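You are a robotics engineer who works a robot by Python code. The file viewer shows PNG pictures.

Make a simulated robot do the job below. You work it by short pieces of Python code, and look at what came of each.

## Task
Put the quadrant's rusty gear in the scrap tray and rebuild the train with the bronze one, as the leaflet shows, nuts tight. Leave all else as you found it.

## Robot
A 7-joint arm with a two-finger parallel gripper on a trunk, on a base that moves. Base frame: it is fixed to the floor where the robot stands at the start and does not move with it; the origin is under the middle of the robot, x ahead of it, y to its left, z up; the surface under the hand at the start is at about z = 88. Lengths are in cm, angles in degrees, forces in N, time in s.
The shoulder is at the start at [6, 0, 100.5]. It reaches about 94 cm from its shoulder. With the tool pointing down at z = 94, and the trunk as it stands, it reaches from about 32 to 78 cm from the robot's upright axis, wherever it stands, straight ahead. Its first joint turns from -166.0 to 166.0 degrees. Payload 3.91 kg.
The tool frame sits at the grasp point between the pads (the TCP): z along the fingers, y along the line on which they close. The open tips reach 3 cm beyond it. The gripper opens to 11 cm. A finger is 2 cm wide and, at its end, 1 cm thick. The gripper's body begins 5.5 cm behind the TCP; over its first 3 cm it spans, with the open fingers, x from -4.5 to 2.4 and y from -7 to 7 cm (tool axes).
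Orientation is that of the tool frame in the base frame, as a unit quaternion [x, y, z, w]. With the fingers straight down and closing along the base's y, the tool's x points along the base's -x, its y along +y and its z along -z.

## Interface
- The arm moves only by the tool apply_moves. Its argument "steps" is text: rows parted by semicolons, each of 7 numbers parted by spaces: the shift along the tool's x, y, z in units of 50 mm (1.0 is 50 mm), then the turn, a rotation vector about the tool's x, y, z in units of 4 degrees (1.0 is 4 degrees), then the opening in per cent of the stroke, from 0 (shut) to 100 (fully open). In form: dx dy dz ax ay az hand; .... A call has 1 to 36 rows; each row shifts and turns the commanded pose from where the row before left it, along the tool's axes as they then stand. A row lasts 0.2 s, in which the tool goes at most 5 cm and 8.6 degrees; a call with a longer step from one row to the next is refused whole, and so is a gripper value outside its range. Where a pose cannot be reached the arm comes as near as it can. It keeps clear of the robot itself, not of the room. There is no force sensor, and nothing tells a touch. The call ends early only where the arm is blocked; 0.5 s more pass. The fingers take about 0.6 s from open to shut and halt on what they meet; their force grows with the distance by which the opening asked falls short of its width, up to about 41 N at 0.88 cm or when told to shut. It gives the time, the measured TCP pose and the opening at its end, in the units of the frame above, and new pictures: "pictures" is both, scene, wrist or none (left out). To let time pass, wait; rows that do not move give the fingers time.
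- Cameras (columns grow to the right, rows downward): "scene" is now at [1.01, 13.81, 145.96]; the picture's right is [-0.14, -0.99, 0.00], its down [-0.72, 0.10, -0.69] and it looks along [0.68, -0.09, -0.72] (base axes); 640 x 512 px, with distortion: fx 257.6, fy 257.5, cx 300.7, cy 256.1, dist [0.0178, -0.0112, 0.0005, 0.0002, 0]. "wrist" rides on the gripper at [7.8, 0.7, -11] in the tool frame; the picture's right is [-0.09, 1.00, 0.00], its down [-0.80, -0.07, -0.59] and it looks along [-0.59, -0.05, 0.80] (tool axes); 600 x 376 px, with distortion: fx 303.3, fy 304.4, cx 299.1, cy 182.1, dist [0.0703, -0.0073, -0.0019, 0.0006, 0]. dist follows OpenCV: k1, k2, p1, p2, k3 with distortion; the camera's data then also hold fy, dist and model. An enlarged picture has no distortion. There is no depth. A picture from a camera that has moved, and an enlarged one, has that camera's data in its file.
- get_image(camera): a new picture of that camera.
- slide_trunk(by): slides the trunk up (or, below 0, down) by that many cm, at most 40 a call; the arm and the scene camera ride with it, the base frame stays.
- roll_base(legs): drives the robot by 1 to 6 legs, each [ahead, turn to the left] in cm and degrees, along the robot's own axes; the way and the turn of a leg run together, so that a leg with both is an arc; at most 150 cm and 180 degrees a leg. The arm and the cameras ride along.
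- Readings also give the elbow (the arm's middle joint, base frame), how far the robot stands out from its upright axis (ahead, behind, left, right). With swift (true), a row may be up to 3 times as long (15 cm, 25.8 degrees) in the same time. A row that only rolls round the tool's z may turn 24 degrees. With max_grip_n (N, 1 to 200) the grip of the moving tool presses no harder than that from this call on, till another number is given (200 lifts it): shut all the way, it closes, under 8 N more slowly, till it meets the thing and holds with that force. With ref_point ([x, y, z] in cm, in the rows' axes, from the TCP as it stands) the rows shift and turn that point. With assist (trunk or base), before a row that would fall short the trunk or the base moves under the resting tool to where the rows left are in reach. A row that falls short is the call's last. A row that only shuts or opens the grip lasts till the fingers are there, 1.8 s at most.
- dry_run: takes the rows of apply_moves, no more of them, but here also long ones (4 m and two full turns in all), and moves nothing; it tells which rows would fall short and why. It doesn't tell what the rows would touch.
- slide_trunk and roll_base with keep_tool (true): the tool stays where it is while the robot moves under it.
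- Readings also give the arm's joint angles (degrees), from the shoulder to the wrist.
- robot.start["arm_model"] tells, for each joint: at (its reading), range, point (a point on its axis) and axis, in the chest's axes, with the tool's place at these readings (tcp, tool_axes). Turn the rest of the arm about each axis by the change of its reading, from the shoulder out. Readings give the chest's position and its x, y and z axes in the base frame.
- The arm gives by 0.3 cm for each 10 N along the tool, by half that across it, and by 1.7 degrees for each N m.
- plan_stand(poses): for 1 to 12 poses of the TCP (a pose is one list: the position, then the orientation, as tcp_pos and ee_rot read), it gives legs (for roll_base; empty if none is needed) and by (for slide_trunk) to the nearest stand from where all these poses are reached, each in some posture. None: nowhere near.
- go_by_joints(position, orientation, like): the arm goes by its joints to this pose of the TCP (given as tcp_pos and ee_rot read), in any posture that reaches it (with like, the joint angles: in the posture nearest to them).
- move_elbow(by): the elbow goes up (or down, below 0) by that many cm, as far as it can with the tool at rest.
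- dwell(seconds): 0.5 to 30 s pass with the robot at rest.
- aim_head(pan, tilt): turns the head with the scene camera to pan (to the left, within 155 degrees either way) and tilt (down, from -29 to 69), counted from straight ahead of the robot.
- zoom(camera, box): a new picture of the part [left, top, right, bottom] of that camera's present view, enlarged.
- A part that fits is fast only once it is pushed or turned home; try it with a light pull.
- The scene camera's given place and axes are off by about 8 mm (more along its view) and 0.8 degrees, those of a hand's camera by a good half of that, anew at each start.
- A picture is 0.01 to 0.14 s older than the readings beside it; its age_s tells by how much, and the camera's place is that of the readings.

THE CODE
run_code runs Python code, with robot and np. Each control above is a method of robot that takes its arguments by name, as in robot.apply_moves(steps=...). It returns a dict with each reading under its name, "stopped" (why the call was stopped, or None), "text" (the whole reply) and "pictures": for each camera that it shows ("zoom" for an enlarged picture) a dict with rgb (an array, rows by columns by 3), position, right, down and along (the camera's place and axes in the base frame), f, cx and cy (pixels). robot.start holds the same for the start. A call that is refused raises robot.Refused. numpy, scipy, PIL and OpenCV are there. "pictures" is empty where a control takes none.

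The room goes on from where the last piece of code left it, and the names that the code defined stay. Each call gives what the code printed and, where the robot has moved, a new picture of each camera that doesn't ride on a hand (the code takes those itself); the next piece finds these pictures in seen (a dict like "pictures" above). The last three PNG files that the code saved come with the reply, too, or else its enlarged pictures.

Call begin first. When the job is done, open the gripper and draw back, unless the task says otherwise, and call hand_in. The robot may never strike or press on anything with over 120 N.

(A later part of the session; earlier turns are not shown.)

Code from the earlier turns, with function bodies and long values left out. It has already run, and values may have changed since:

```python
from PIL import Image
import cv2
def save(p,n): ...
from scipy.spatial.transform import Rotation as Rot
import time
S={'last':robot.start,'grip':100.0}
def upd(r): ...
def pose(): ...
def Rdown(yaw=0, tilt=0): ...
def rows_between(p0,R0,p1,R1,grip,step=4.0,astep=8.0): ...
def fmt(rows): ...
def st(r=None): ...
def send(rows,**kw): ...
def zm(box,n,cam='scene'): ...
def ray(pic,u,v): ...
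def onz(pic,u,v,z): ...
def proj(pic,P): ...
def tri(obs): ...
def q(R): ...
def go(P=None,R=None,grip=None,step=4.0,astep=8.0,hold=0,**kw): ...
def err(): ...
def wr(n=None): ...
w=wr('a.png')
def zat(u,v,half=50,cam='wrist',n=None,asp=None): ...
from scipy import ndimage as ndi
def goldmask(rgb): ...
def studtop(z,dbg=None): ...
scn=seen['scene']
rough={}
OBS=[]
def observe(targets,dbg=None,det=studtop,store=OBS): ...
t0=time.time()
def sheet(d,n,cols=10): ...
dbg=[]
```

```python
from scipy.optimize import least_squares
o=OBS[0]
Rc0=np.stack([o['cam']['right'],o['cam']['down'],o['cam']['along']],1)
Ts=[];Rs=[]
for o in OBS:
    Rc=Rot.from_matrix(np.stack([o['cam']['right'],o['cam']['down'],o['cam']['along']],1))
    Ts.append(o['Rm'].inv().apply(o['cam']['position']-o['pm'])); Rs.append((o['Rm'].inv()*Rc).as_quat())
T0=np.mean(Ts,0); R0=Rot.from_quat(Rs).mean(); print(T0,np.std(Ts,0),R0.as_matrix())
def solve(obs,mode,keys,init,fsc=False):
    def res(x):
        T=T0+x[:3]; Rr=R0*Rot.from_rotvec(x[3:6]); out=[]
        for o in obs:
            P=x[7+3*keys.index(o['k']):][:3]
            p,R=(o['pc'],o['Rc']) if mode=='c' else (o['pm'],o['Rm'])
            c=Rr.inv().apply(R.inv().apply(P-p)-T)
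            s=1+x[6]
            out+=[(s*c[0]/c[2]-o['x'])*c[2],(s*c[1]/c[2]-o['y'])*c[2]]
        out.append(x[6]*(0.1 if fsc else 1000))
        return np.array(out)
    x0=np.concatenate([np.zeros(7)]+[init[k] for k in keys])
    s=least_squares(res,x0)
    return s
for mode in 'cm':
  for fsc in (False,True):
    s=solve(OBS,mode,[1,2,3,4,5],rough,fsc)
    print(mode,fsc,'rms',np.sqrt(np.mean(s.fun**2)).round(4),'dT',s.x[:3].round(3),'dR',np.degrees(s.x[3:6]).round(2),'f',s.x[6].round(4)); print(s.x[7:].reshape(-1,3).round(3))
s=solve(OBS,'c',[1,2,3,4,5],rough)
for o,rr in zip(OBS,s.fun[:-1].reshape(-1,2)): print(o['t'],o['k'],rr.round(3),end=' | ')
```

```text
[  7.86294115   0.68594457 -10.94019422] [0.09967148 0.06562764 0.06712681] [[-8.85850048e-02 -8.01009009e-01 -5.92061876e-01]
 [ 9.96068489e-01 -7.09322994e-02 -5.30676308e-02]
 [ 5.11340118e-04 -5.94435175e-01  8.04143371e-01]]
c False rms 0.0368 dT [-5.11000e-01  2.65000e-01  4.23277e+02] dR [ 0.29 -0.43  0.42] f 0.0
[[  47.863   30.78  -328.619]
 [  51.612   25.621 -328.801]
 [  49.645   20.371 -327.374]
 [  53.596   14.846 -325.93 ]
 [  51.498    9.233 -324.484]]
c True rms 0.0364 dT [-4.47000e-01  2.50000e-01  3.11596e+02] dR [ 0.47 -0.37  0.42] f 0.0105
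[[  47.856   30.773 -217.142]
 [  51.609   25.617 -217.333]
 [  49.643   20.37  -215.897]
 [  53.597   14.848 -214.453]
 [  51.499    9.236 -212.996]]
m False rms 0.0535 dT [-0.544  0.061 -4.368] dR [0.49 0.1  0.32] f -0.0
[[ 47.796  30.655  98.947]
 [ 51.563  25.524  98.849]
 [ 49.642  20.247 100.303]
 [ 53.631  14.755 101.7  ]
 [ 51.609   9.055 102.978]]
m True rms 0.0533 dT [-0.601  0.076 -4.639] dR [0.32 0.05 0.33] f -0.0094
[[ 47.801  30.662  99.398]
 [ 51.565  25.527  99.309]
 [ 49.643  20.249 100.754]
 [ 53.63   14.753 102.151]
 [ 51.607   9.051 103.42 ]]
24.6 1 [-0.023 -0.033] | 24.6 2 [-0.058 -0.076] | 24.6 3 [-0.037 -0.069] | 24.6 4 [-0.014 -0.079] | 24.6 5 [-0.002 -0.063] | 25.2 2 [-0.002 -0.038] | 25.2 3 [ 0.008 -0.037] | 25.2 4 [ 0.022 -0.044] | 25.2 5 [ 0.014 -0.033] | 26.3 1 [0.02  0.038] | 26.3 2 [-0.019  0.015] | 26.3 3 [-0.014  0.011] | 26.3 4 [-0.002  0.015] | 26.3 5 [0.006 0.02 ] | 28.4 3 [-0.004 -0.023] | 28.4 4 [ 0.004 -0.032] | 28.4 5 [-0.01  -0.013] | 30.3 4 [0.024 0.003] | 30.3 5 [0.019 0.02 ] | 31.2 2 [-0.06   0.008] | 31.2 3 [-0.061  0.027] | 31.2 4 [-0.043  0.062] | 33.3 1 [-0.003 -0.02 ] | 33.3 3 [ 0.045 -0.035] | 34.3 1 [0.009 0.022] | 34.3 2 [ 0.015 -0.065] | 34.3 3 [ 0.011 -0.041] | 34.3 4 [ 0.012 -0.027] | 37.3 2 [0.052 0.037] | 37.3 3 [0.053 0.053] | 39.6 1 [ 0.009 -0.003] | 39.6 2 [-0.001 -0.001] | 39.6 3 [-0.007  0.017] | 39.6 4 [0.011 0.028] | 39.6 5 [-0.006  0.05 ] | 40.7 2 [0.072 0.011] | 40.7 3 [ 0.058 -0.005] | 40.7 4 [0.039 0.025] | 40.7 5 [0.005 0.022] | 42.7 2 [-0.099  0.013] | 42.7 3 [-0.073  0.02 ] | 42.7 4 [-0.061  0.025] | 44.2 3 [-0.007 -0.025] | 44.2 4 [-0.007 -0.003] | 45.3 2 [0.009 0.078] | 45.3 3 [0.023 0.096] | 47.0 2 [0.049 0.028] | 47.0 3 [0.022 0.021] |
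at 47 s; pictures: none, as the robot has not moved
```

```python
est={k:s.x[7:].reshape(-1,3)[k-1]-[0,0,s.x[2]*-1] for k in range(1,6)}
print(est)
dbg=[]
go([50,17,110],Rdown(80)); go([50,17,110],Rdown(8))
for P,R in [([50,17,108],Rdown(8)*Rot.from_euler('x',22,degrees=True)),([51,17,108],Rdown(8)*Rot.from_euler('x',-22,degrees=True)),
            ([48,17,107],Rdown(8,20)),([54,17,107],Rdown(8,-18)),([52,17,107],Rdown(8))]:
    go(P,R,hold=2); err(); observe(rough,dbg)
sheet(dbg,'a.png')
for mode in 'cm':
    s=solve(OBS,mode,[1,2,3,4,5],rough)
    print(mode,'rms',np.sqrt(np.mean(s.fun**2)).round(4),'dT',s.x[:3].round(3),'dR',np.degrees(s.x[3:6]).round(2),'f',s.x[6].round(4)); print(s.x[7:].reshape(-1,3).round(3))
```

```text
{1: array([47.86263596, 30.77986941, 94.6581792 ]), 2: array([51.61169041, 25.62071932, 94.47597467]), 3: array([49.64482349, 20.37126898, 95.90265787]), 4: array([53.59637884, 14.84604416, 97.34661438]), 5: array([51.49811115,  9.23268329, 98.79343006])}
  cmd [ 50.  17. 108.] meas-cmd [-0.05 -0.1   0.04] rot [ 0.03  0.03 -0.06] w 11.0 q [9.8, 1.5, 0.1, 113.5, -24.3, 63.3, 1.2] t 52.8
    [(2, [-18.0, -22.0]), (3, [-7.0, -19.0]), (4, [4.0, -1.0]), (5, [13.0, 4.0])]
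  cmd [ 51.  17. 108.] meas-cmd [-0.02  0.02 -0.01] rot [-0.01 -0.39 -0.01] w 11.0 q [23.7, 10.4, -6.8, 102.6, 20.5, 79.1, -36.7] t 54.5
    [(1, [-7.0, -3.0]), (2, [-4.0, -6.0]), (3, [-14.0, -2.0]), (4, [5.0, 8.0]), (5, [-2.0, 18.0])]
  cmd [ 48.  17. 107.] meas-cmd [ 0.05 -0.08 -0.09] rot [0.21 0.03 0.08] w 11.0 q [20.8, -7.7, -4.7, 124.5, 11.3, 45.5, -32.3] t 55.8
    [(1, [-42.0, -7.0]), (2, [-27.0, -12.0]), (3, [-28.0, -29.0]), (4, [-7.0, -13.0]), (5, [-4.0, -27.0])]
  cmd [ 54.  17. 107.] meas-cmd [-0.04 -0.05  0.  ] rot [-0.35 -0.03  0.07] w 11.0 q [16.2, 18.8, -0.8, 91.7, -5.3, 86.7, -16.0] t 57.4
    [(1, [-6.0, -24.0]), (3, [-12.0, -4.0]), (4, [0.0, 7.0]), (5, [-2.0, 28.0])]
  cmd [ 52.  17. 107.] meas-cmd [-0.02 -0.17  0.03] rot [-0.11 -0.12  0.26] w 11.0 q [18.9, 6.9, -1.1, 106.1, 0.1, 66.9, -20.3] t 58.6
    [(1, [-25.0, -8.0]), (2, [-17.0, -12.0]), (3, [-20.0, -6.0]), (4, [-2.0, 5.0]), (5, [3.0, 14.0])]
c rms 0.049 dT [-0.476  0.249 -0.488] dR [ 0.2  -0.32  0.28] f 0.0
[[47.822 30.777 95.073]
 [51.577 25.618 94.967]
 [49.629 20.362 96.386]
 [53.599 14.839 97.812]
 [51.519  9.198 99.219]]
m rms 0.0639 dT [-0.605  0.102 -0.68 ] dR [ 0.63 -0.02  0.36] f -0.0
[[47.791 30.712 95.115]
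 [51.559 25.537 95.07 ]
 [49.63  20.252 96.533]
 [53.619 14.736 97.926]
 [51.578  9.05  99.244]]
at 59 s; pictures: scene, a.png
```

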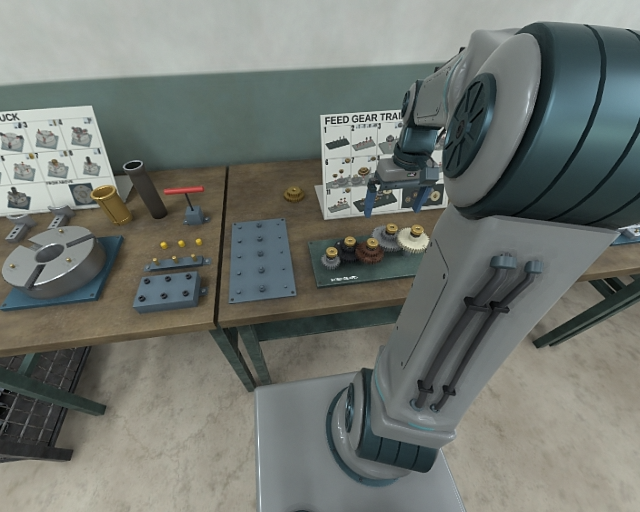

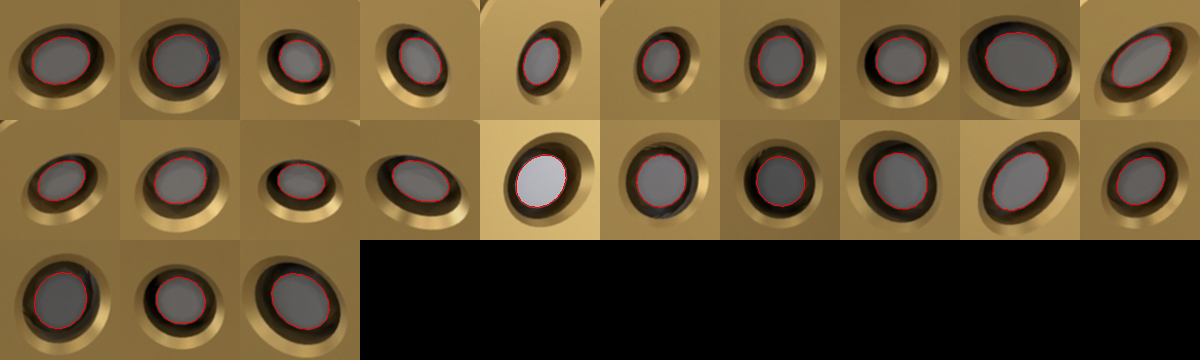

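```python
s=solve(OBS,'c',[1,2,3,4,5],rough)
TC=T0+s.x[:3]; RC=R0*Rot.from_rotvec(s.x[3:6])
STUD={k:s.x[7:].reshape(-1,3)[k-1].copy() for k in range(1,6)}
def cal(pic,p=None,R=None):
    p=S['p'] if p is None else p; R=S['R'] if R is None else R
    d=dict(pic); M=(R*RC).as_matrix()
    d['position']=p+R.apply(TC); d['right']=M[:,0]; d['down']=M[:,1]; d['along']=M[:,2]; d['p']=p.copy(); d['R']=R
    return d
def toolpic(pic): return cal(pic,np.zeros(3),Rot.identity())
def draw(pic,pts,im=None,col=(255,0,0),closed=False,line=False):
    im=pic['rgb'].copy() if im is None else im
    uv=proj(pic,pts)
    if line: cv2.polylines(im,[np.round(uv*16).astype(np.int32)],closed,col,1,cv2.LINE_AA,4)
    else:
        for u,v in uv: cv2.circle(im,(int(u*16),int(v*16)),24,col,-1,cv2.LINE_AA,4)
    return im
ims=[]
for g,us in ((100,(175,420)),(25,(300,))):
    go(grip=g,hold=3); err(); wd=S['last']['gripper_width']
    for u in us:
        z=toolpic(zat(u,140,half=75)); im=z['rgb'].copy()
        for sg in (-1,1):
            y=sg*wd/2
            im=draw(z,[[1,y,0],[1,y,3],[-1,y,3],[-1,y,0]],im,line=True)
            im=draw(z,[[1,y,3],[1,y+sg,3]],im,line=True)
        ims.append(im)
for im,n in zip(ims,'abc'): Image.fromarray(cv2.resize(im,None,fx=1.5,fy=1.5,interpolation=cv2.INTER_CUBIC)).save(n+'.png')
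```

```text
cmd [ 52.  17. 107.] meas-cmd [ 0.   -0.17  0.01] rot [-0.11 -0.12  0.26] w 11.0 q [18.9, 6.9, -1.1, 106.1, 0.1, 67.0, -20.2] t 59.4
  cmd [ 52.  17. 107.] meas-cmd [ 0.   -0.16  0.  ] rot [-0.11 -0.12  0.26] w 2.79 q [18.9, 6.9, -1.1, 106.1, 0.1, 67.0, -20.2] t 61.0
at 61 s; pictures: scene, a.png, b.png, c.png
```

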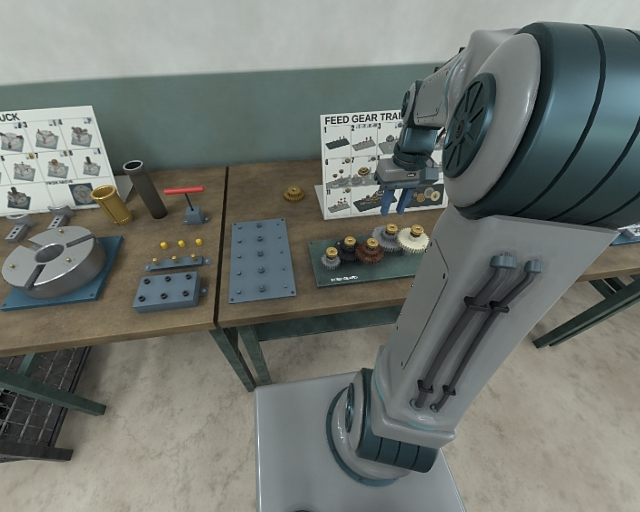

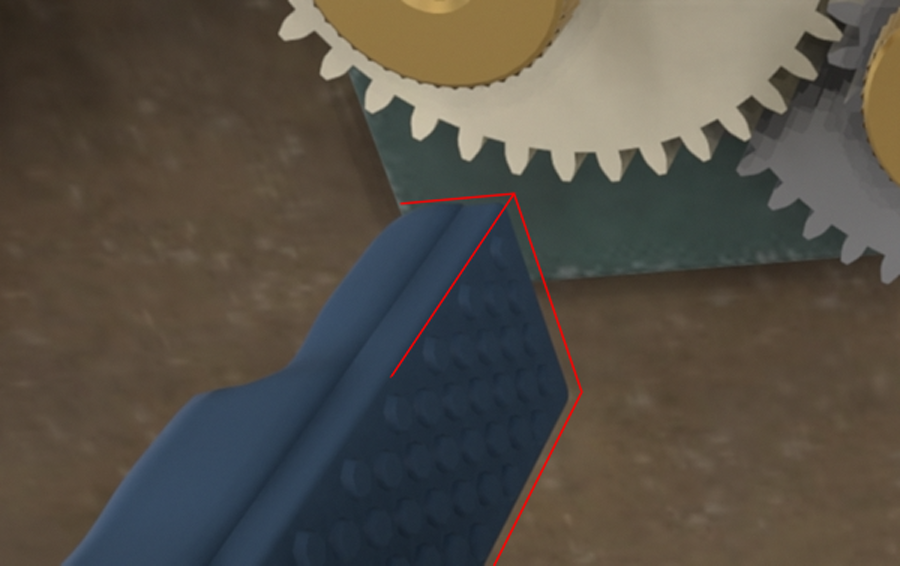

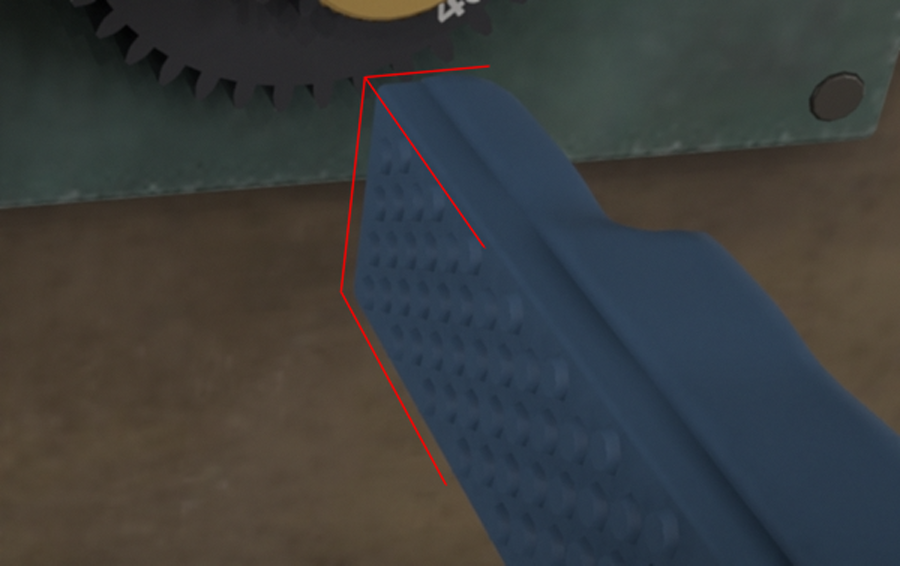

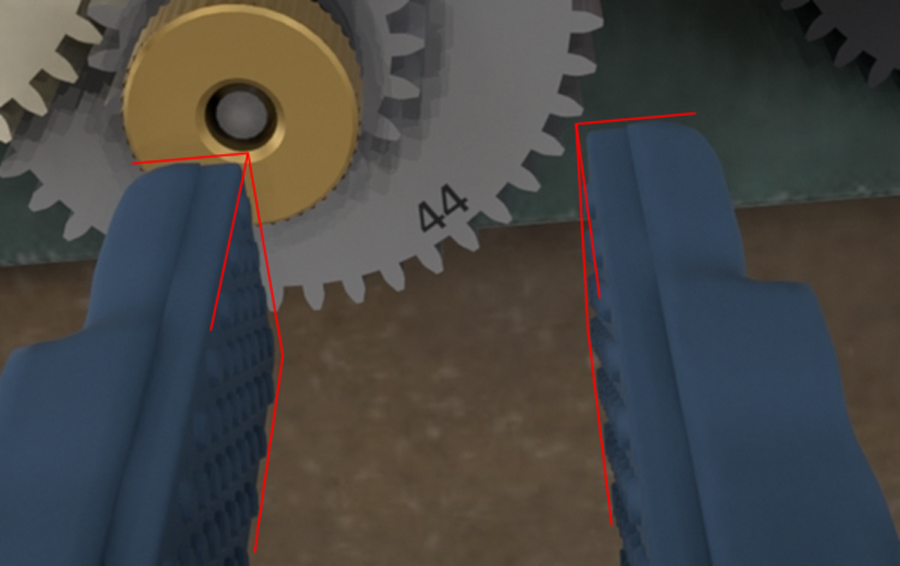

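```python
go([50,15,110],Rdown(8),grip=100)
P=np.array([43,13.5,105.]); R=Rdown(8,32)
print(robot.dry_run(steps=fmt(rows_between(S['p'],S['R'],P,R,100)))['text'])
go(P,R,hold=2); err()
w=cal(wr('a.png'))
def circ(c,r,z=None,n=72):
    a=np.linspace(0,2*np.pi,n+1); z=c[2] if z is None else z
    return np.stack([c[0]+r*np.cos(a),c[1]+r*np.sin(a),np.full(n+1,z)],1)
SV={}
for k in (3,4,5):
    u,v=proj(w,STUD[k]-[0,0,1.5])[0]; SV[k]=cal(zat(u,v,half=55))
def up(im,f=2): return Image.fromarray(cv2.resize(im,None,fx=f,fy=f,interpolation=cv2.INTER_CUBIC))
up(SV[5]['rgb']).save('b.png'); up(SV[3]['rgb']).save('c.png')
```

```text
every row is in reach
  cmd [ 43.   13.5 105. ] meas-cmd [-0.03 -0.08 -0.07] rot [-0.11  0.1  -0.15] w 10.97 q [21.5, -15.5, -16.0, 137.6, 26.5, 34.4, -56.8] t 63.7
at 64 s; pictures: scene, a.png, b.png, c.png
```

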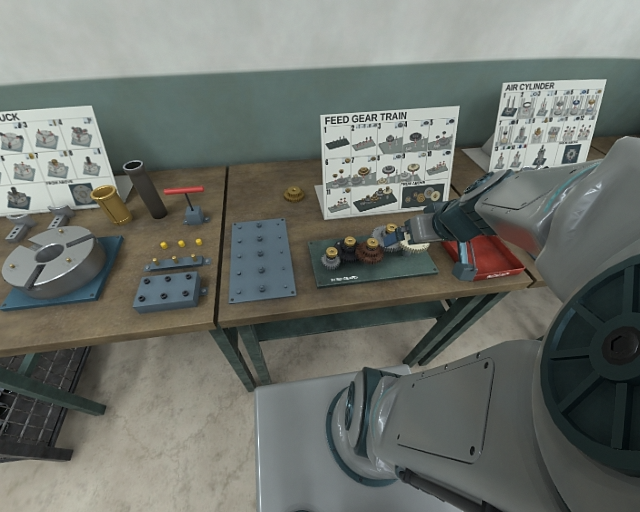

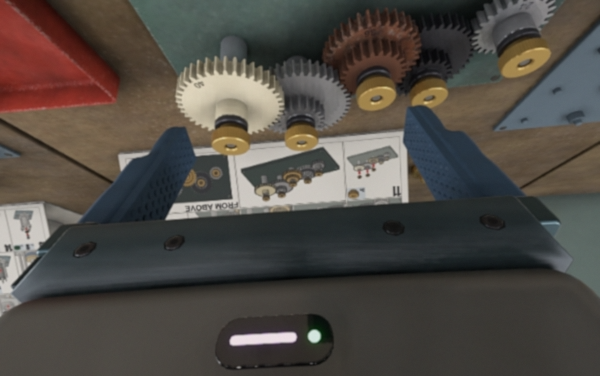

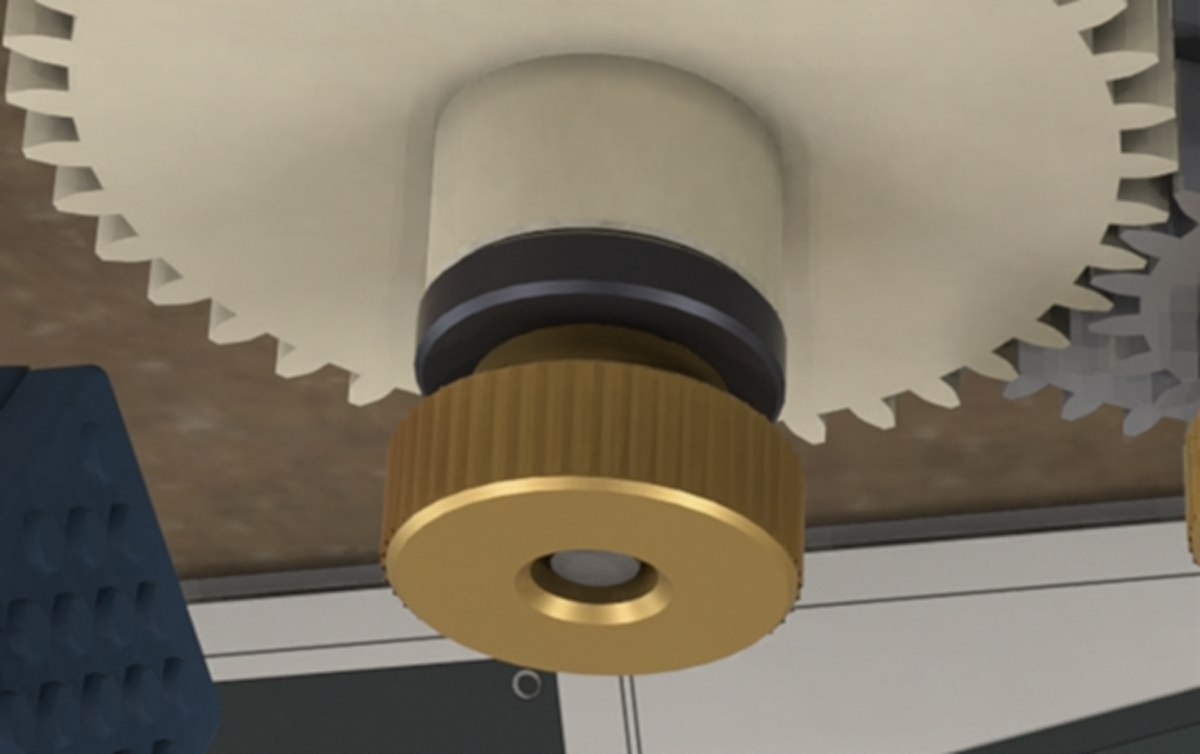

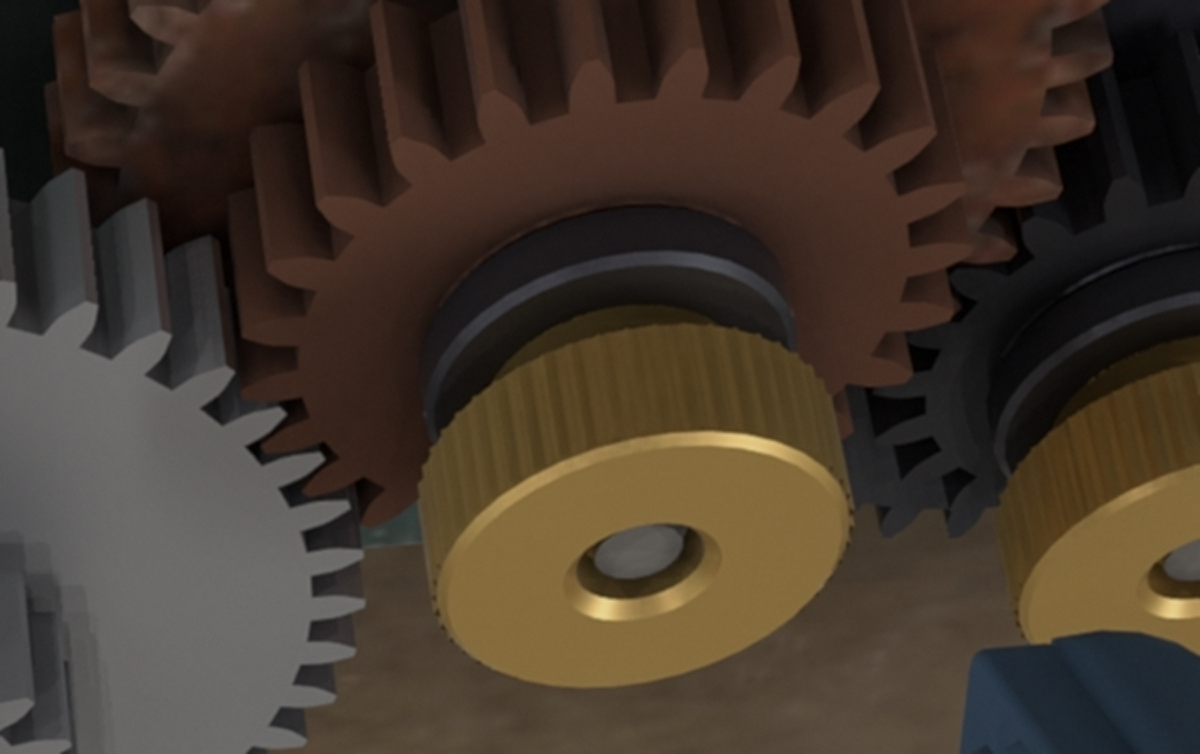

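```python
def raydist(pic,u,v,c):
    o,d=ray(pic,u,v); n=np.array([-d[1],d[0]]); n/=np.linalg.norm(n); return (o[:2]-c[:2])@n
def cylz(pic,u,v,c,r):
    o,d=ray(pic,u,v); a=d[:2]@d[:2]; b=2*(o[:2]-c[:2])@d[:2]; cc=(o[:2]-c[:2])@(o[:2]-c[:2])-r*r
    t=(-b-np.sqrt(b*b-4*a*cc))/(2*a); return (o+t*d)[2]
z=SV[5]; c=onz(z,596/2,567/2,STUD[5][2]); print(c,STUD[5])
for n,(a,b) in dict(nut=((384,520),(804,520)),washer=((416,350),(786,360)),hub=((433,150),(781,170)),stud=((552,567),(640,567)),chamf=((515,582),(672,588))).items():
    print(n,raydist(z,a[0]/2,a[1]/2,c).round(3),raydist(z,b[0]/2,b[1]/2,c).round(3))
for n,(u,v,r) in dict(nuttop=(595,490,1.13),knurltop=(595,477,1.2),knurlbot=(597,360,1.2),neckbot=(598,323,0.8),washtop=(598,294,1.03),washchamf=(598,281,1.1),washbot=(600,232,1.1),hubbot=(603,53,1.1)).items():
    print(n,(cylz(z,u/2,v/2,c,r)-STUD[5][2]).round(3))
```

```text
[51.61434202  9.23002752 99.2185853 ] [51.51900991  9.19824519 99.2185853 ]
nut -1.444 1.436
washer -1.302 1.292
hub -1.271 1.235
stud -0.3 0.302
chamf -0.545 0.526
nuttop 0.032
knurltop -0.027
knurlbot -0.936
neckbot -1.485
washtop -1.572
washchamf -1.631
washbot -2.031
hubbot -3.533
at 64 s; pictures: none, as the robot has not moved
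```

```python
for n,(u,v,r) in dict(nuttop=(595,490,1.35),knurltop=(595,477,1.43),knurlbot=(597,360,1.43),neckbot=(598,323,0.9),washtop=(598,294,1.23),washchamf=(598,281,1.3),washbot=(600,232,1.3),hubbot=(603,53,1.25)).items():
    print(n,(cylz(z,u/2,v/2,c,r)-STUD[5][2]).round(3))
z=SV[3]; c=onz(z,638/2,551/2,STUD[3][2]); print(c,STUD[3])
for n,(u,v,r) in dict(nuttop=(660,448,1.35),knurlbot=(640,326,1.43),washchamf=(625,256,1.3),washbot=(615,206,1.3),pintop=(592,62,2.6)).items():
    print(n,(cylz(z,u/2,v/2,c,r)-STUD[3][2]).round(3))
go([48,20,112],Rdown(8)); go([48,48,103],Rdown(8),hold=2); err()
PW=[cal(wr('a.png'))]
```

```text
nuttop 0.158
knurltop 0.106
knurlbot -0.793
neckbot -1.421
washtop -1.442
washchamf -1.5
washbot -1.896
hubbot -3.42
[49.67964826 20.41990593 96.38582193] [49.62886492 20.36194667 96.38582193]
nuttop 0.18
knurlbot -0.759
washchamf -1.46
washbot -1.893
pintop -1.967
  cmd [ 48.  48. 103.] meas-cmd [-0.01  0.06 -0.09] rot [-0.24  0.1   0.38] w 10.97 q [-2.5, 11.7, 23.6, 107.9, -5.5, 61.5, 28.0] t 67.1
at 67 s; pictures: scene, a.png
```

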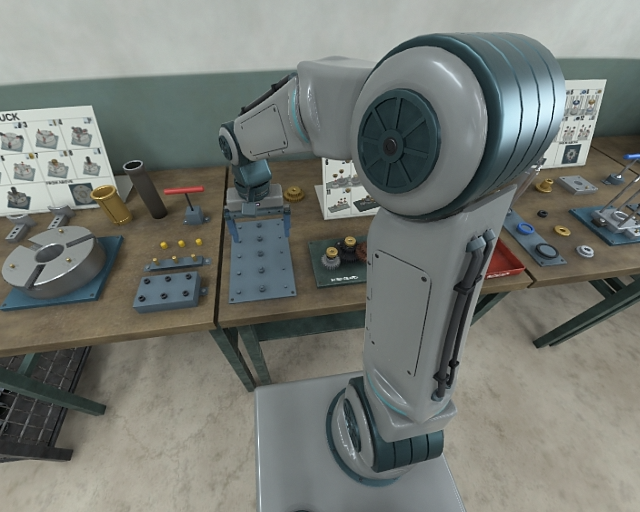

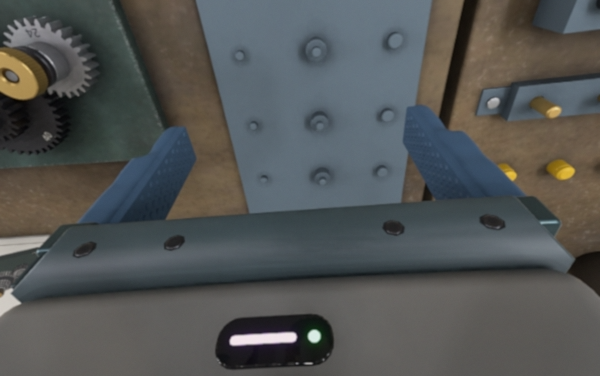

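```python
A=cal(zat(320,90,half=110)); up(A['rgb']).save('a.png')
go([53,48,99],Rdown(8),hold=2); err()
w=cal(wr('c.png'))
B=cal(zat(320,70,half=110)); up(B['rgb']).save('b.png')
```

```text
cmd [53. 48. 99.] meas-cmd [0.1  0.02 0.12] rot [-0.24  0.1   0.38] w 10.97 q [-0.6, 20.8, 24.2, 102.9, -9.9, 58.5, 28.4] t 68.1
at 68 s; pictures: scene, a.png, c.png, b.png
```

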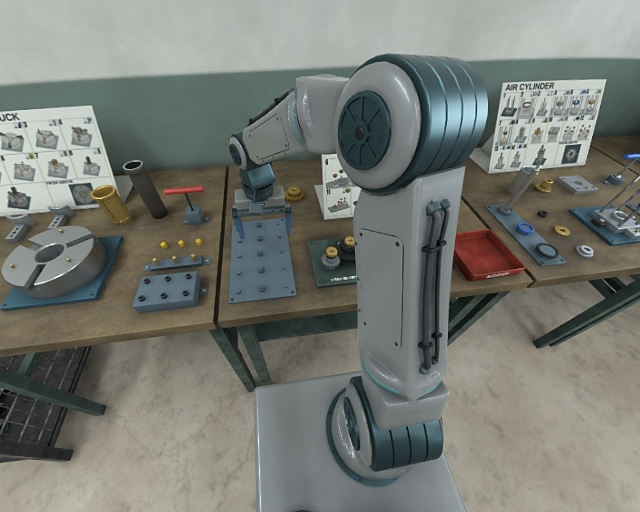

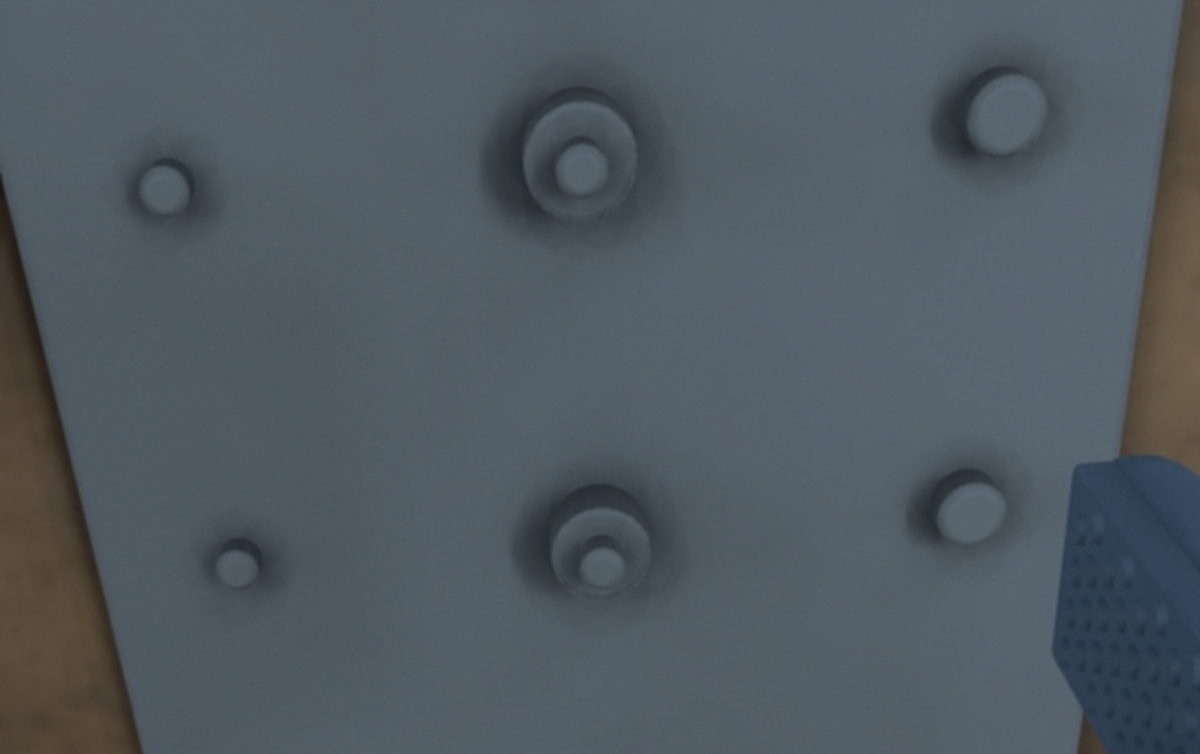

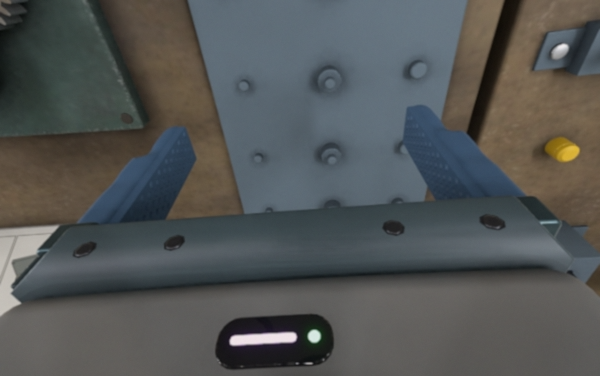

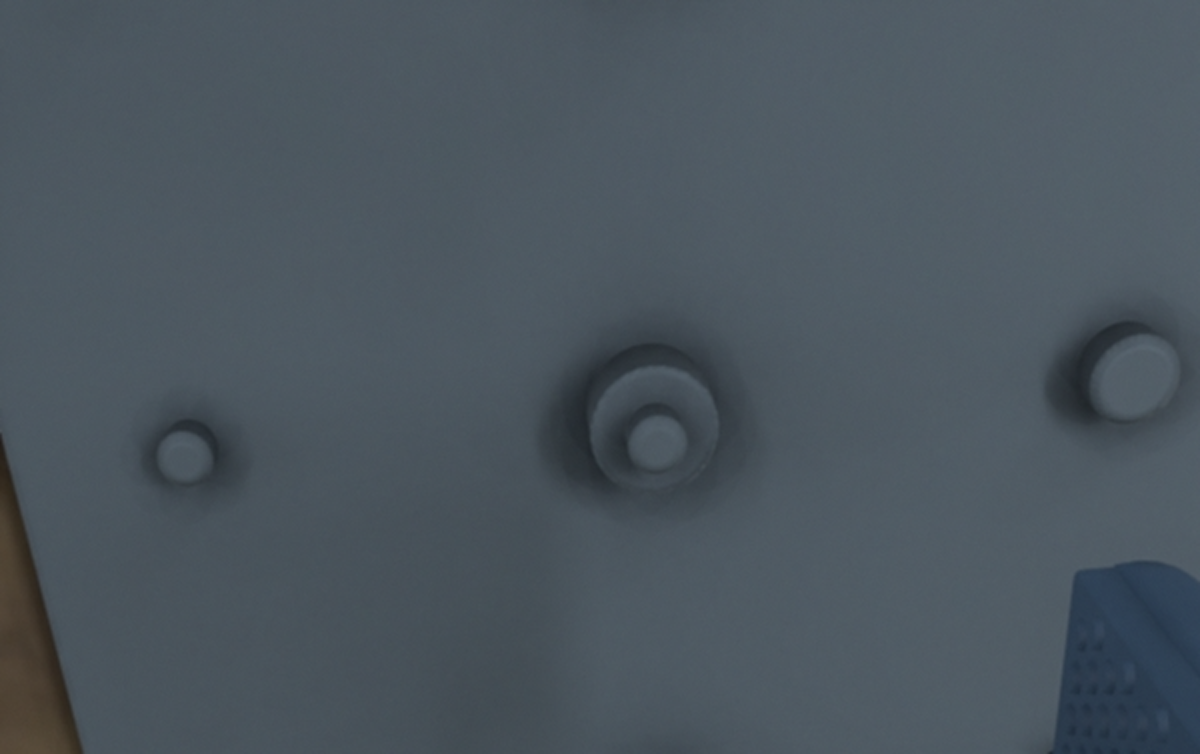

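```python
for n,(a,b) in dict(nut3=((237,568),(185,457)),w3=((602,568),(657,443)),w3ped=((601,552),(654,427)),g3=((971,513),(1134,377))).items():
    print(n,tri([(A,a[0]/2,a[1]/2),(B,b[0]/2,b[1]/2)]).round(2))
go([50,46,98],Rdown(100),hold=2); err()
w=cal(wr('c.png'))
u,v=proj(w,[51.5,48.5,89])[0]
C=cal(zat(u,v,half=130)); up(C['rgb']).save('b.png')
```

```text
nut3 [53.06 44.25 89.11]
w3 [52.18 50.17 90.41]
w3ped [52.17 50.17 89.85]
g3 [51.44 56.08 89.4 ]
  cmd [50. 46. 98.] meas-cmd [ 0.04 -0.14  0.09] rot [ 0.01 -0.16  0.14] w 10.97 q [16.9, 19.6, 43.7, 111.1, -16.5, 55.5, -57.5] t 71.1
at 71 s; pictures: scene, c.png, b.png
```

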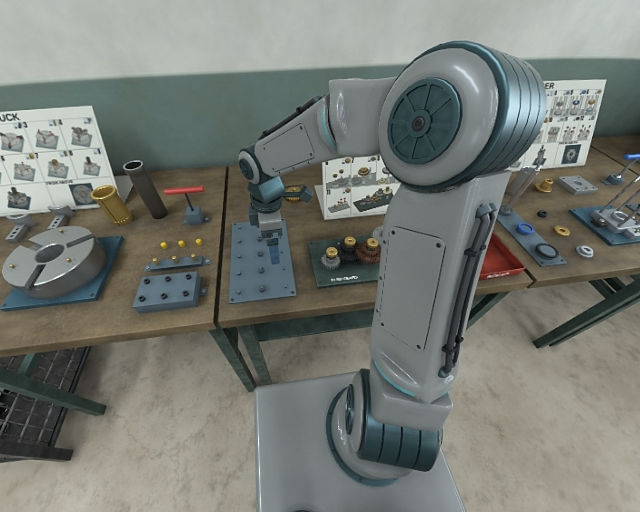

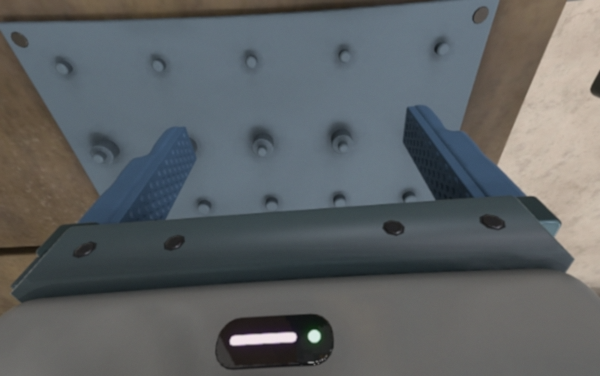

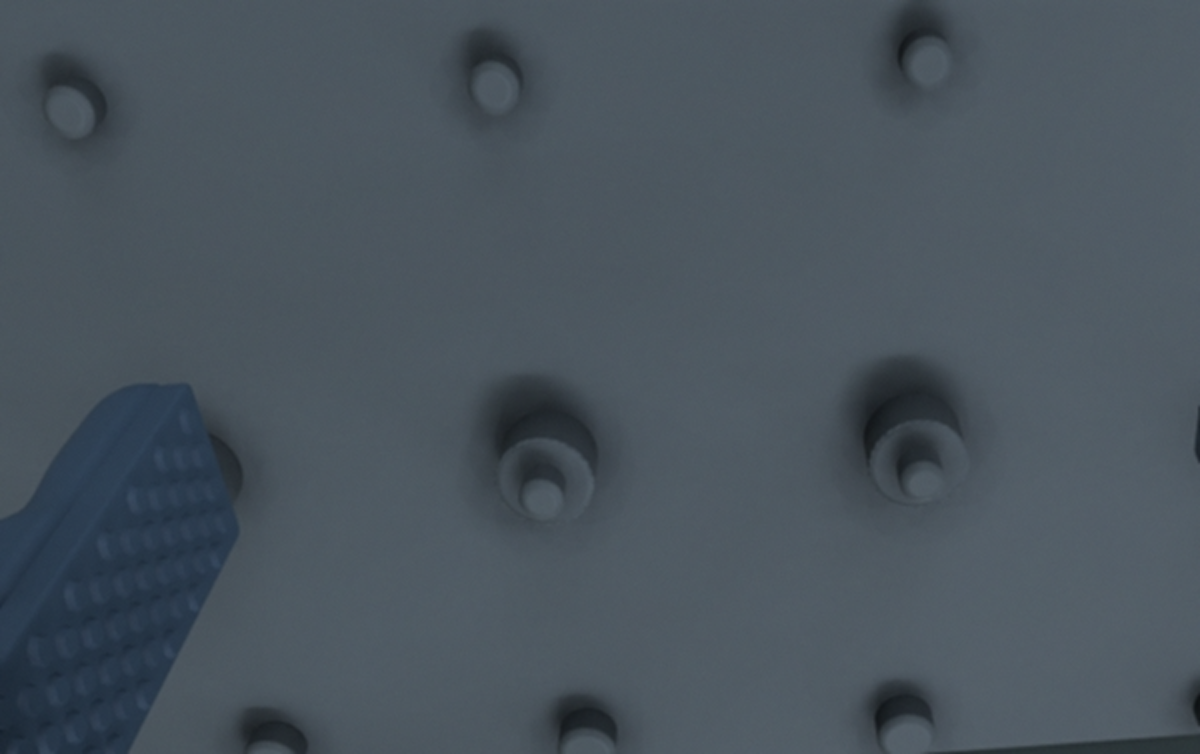

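```python
def T2(*a): return tri([(p,u/2,v/2) for p,(u,v) in a])
n3=T2((A,(237,568)),(B,(185,457)),(C,(495,86))); n2=T2((A,(164,190)),(C,(926,62)))
w3=T2((A,(602,568)),(B,(657,443)),(C,(542,498))); w2=T2((A,(581,168)),(C,(921,481)))
w3p=T2((A,(601,552)),(B,(654,427)),(C,(546,481))); w2p=T2((A,(580,160)),(C,(918,462)))
g3=T2((A,(971,513)),(B,(1134,377)),(C,(588,752))); g2=T2((A,(1006,113)),(C,(906,736)))
for n in 'n3 n2 w3 w2 w3p w2p g3 g2'.split(): print(n,eval(n).round(2))
print('pin r',raydist(B,157/2,457/2,n3),raydist(B,214/2,457/2,n3),'wpin',raydist(B,628/2,443/2,w3),raydist(B,687/2,443/2,w3),'ped',raydist(B,589/2,427/2,w3),raydist(B,719/2,427/2,w3))
print('gear peg',raydist(C,876/2,728/2,g2),raydist(C,935/2,728/2,g2))
print('plate z',cylz(C,548/2,410/2,w3,0.8),cylz(B,652/2,343/2,w3,0.8))
```

```text
n3 [53.04 44.25 89.14]
n2 [47.12 43.45 89.11]
w3 [52.25 50.18 90.19]
w2 [46.32 49.39 90.12]
w3p [52.24 50.19 89.63]
w2p [46.33 49.39 89.57]
g3 [51.43 56.08 89.38]
g2 [45.53 55.33 89.21]
pin r -0.27512334798473176 0.37066093495462343 wpin -0.3163241506308764 0.3686770378639719 ped -0.7592795054015433 0.7791415665038197
gear peg -0.5261507983068561 0.5564426234885779
plate z 88.70118635344544 88.83422819391535
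at 71 s; pictures: none, as the robot has not moved
```

```python
ex=(n3-n2+w3-w2)[:2]/2; ex=np.append(ex,0); ey=np.array([-ex[1],ex[0],0]); print(ex,np.linalg.norm(ex))
PEGN={i:np.append(((n3+n2)/2+ex*(i-2.5))[:2],89.13) for i in range(1,6)}
PEGW={i:np.append(((w3+w2)/2+ex*(i-2.5))[:2],90.15) for i in range(1,6)}
PEGG={i:np.append(((g3+g2)/2+ex*(i-2.5))[:2],89.3) for i in range(1,6)}
S['yaw']=100
def goy(P=None,yaw=None,grip=None,step=4.0,astep=8.0,hold=0,**kw):
    # straight-down tool, yaw unwrapped
    P=S['p'] if P is None else np.array(P,float); yaw=S['yaw'] if yaw is None else yaw
    assert np.degrees((S['R'].inv()*Rdown(S['yaw'])).magnitude())<1e-3
    if grip is not None: S['grip']=float(grip)
    d=P-S['p']; dy=yaw-S['yaw']
    n=max(1,int(np.ceil(np.linalg.norm(d)/step-1e-6)),int(np.ceil(abs(dy)/astep-1e-6)))
    rows=[list(Rdown(S['yaw']+dy*i/n).inv().apply(d/n)/5)+[0,0,-dy/n/4,S['grip']] for i in range(n)]
    rows+=[[0]*6+[S['grip']]]*hold
    r=send(rows,**kw); S['p']=P.copy(); S['yaw']=yaw; S['R']=Rdown(yaw)
    return r
def seestud(P,n=None,half=50):
    w=cal(wr()); u,v=proj(w,P)[0]; z=cal(zat(u,v,half=half)); c=studtop(z)
    if n: up(z['rgb'],1.5).save(n)
    if c is None: print('no stud'); return None
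    Q=onz(z,c[0][0],c[0][1],P[2]); print('  stud seen',Q.round(3),'minus TCP',(Q-S['p']).round(3)); return Q
goy([50,44,110],60); goy([51.5,15,110],-30,grip=42)
r=goy(STUD[5]+[0,0,5],-140,hold=2); err(); print(r['text'])
seestud(STUD[5],'a.png'); wr('b.png');
```

```text
[5.92046293 0.79287018 0.        ] 5.973317706023005
  cmd [ 51.52   9.2  104.22] meas-cmd [ 0.05 -0.15  0.07] rot [ 0.14  0.29 -0.01] w 4.6 q [33.6, 11.0, 4.1, 105.5, -0.9, 63.7, 118.6] t 78.8
time: 78.8
tcp_pos: [51.57, 9.05, 104.29]
ee_rot: [0.94, 0.342, -0.002, -0.002]
gripper_width: 4.6
joint angles: [33.6, 11.0, 4.1, 105.5, -0.9, 63.7, 118.6]
elbow: [20.78, 21.41, 136.93]
joints allow a turn about the tool's z of: [50.0, -300.0]
trunk travel left (down, up): [-45.0, 16.0]
robot x, y, heading: [5.12, 24.74, 7.9]
stands out: [53.6, 25.7, 25.8, 28.1]
chest position: [4.91, 24.79, 100.56]
chest axes: [[0.9904, 0.1384, 0.0], [-0.1384, 0.9904, 0.0], [0.0, 0.0, 1.0]]
head pan, tilt: [-7.9, 50.1]
  stud seen [51.528  9.215 99.219] minus TCP [ 0.009  0.017 -5.   ]
at 79 s; pictures: scene, a.png, b.png
```

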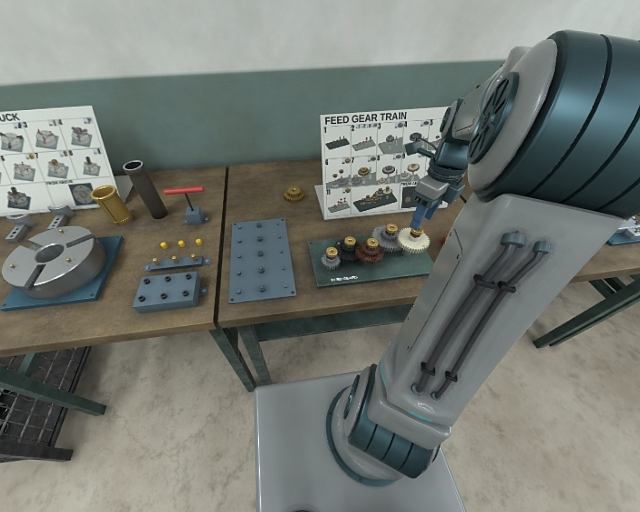

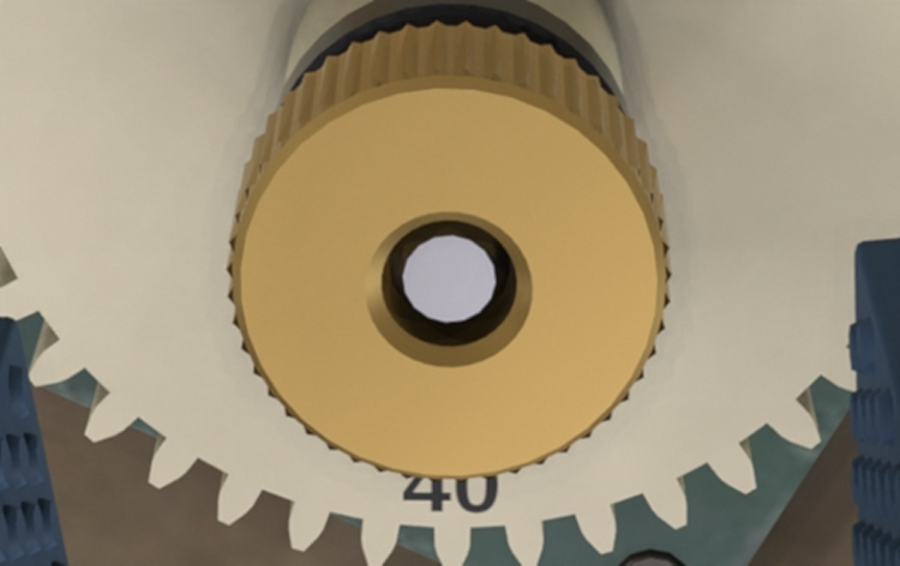

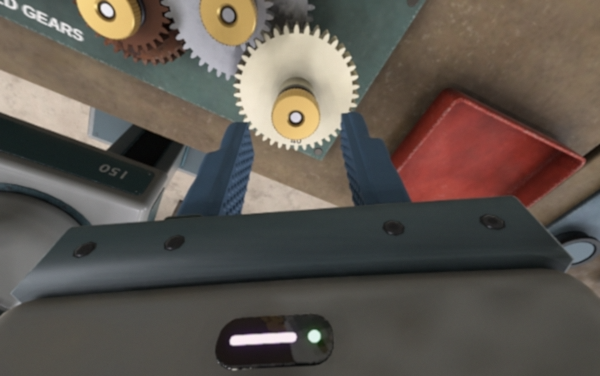

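```python
goy(STUD[5]+[0,0,1.9],step=1.5,hold=1); err(); seestud(STUD[5])
goy(grip=0,hold=1); err(); seestud(STUD[5],'a.png')
goy(yaw=-100,astep=4,hold=1); err(); seestud(STUD[5],'b.png')
```

```text
cmd [ 51.52   9.2  101.12] meas-cmd [ 0.06 -0.08  0.13] rot [0.03 0.25 0.13] w 4.6 q [33.3, 12.8, 3.8, 108.6, -1.1, 58.8, 118.6] t 79.9
  stud seen [51.569  9.187 99.219] minus TCP [ 0.05  -0.011 -1.9  ]
  cmd [ 51.52   9.2  101.12] meas-cmd [ 0.07 -0.1   0.14] rot [0.03 0.25 0.13] w 2.68 q [33.3, 12.8, 3.7, 108.6, -1.1, 58.8, 118.6] t 80.7
  stud seen [51.567  9.209 99.219] minus TCP [ 0.048  0.011 -1.9  ]
  cmd [ 51.52   9.2  101.12] meas-cmd [ 0.07 -0.09  0.15] rot [-0.15  0.18 -0.14] w 2.69 q [36.9, 12.8, 7.8, 108.7, -2.2, 58.7, 80.0] t 83.1
  stud seen [51.549  9.245 99.219] minus TCP [ 0.03   0.046 -1.9  ]
at 83 s; pictures: scene, a.png, b.png
```

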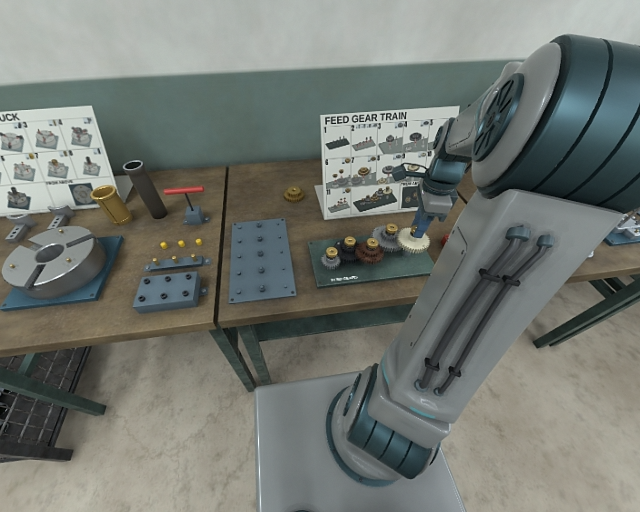

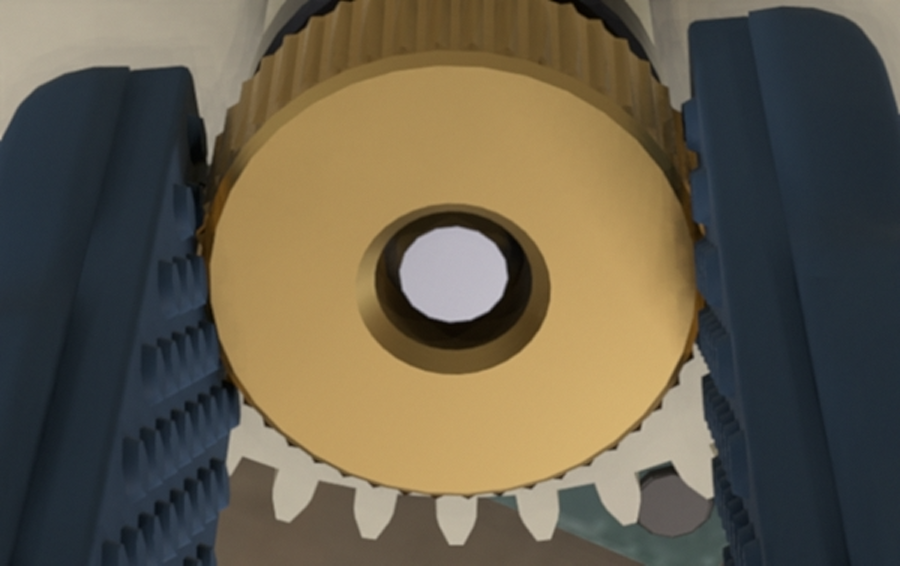

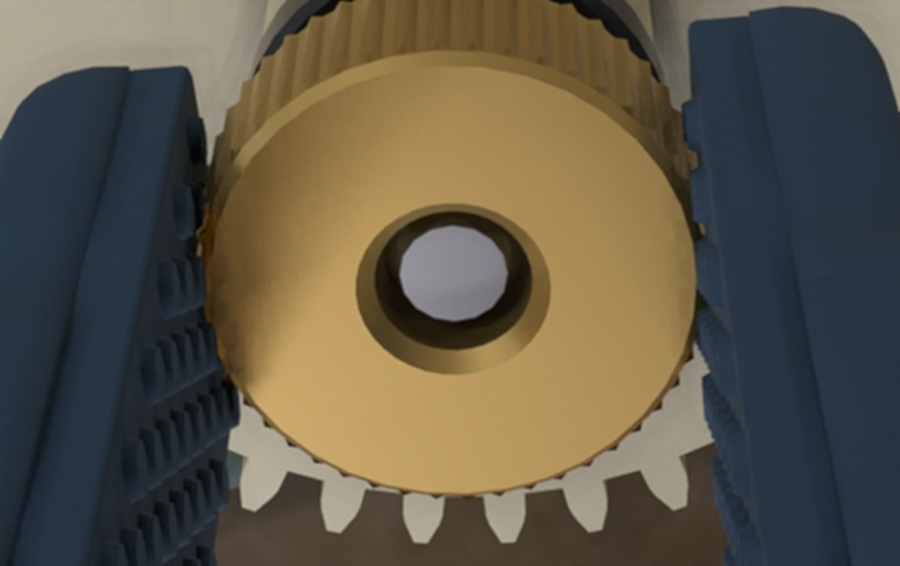

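```python
goy(S['p']+[0,0,0.08],yaw=160,astep=12,hold=1); err(); seestud(STUD[5],'a.png')
goy(grip=36,hold=1); err()
goy(yaw=-140,astep=24,hold=1); err(); seestud(STUD[5],'b.png')
```

```text
cmd [ 51.52   9.2  101.2 ] meas-cmd [-0.02 -0.21  0.07] rot [0.13 0.09 0.08] w 2.69 q [71.8, 18.2, 50.1, 108.5, -15.8, 60.7, -167.4] t 87.8
  stud seen [51.559  9.159 99.219] minus TCP [ 0.039 -0.04  -1.98 ]
  cmd [ 51.52   9.2  101.2 ] meas-cmd [ 0.09 -0.12  0.03] rot [0.13 0.09 0.19] w 3.97 q [71.9, 18.2, 50.1, 108.6, -15.8, 60.6, -167.5] t 88.6
  cmd [ 51.52   9.2  101.2 ] meas-cmd [ 0.13 -0.11  0.03] rot [ 0.15 -0.07 -0.38] w 3.97 q [33.1, 12.7, 3.5, 108.6, -0.9, 58.7, 119.0] t 91.7
  stud seen [51.446  9.127 99.219] minus TCP [-0.073 -0.071 -1.98 ]
at 92 s; pictures: scene, a.png, b.png
```

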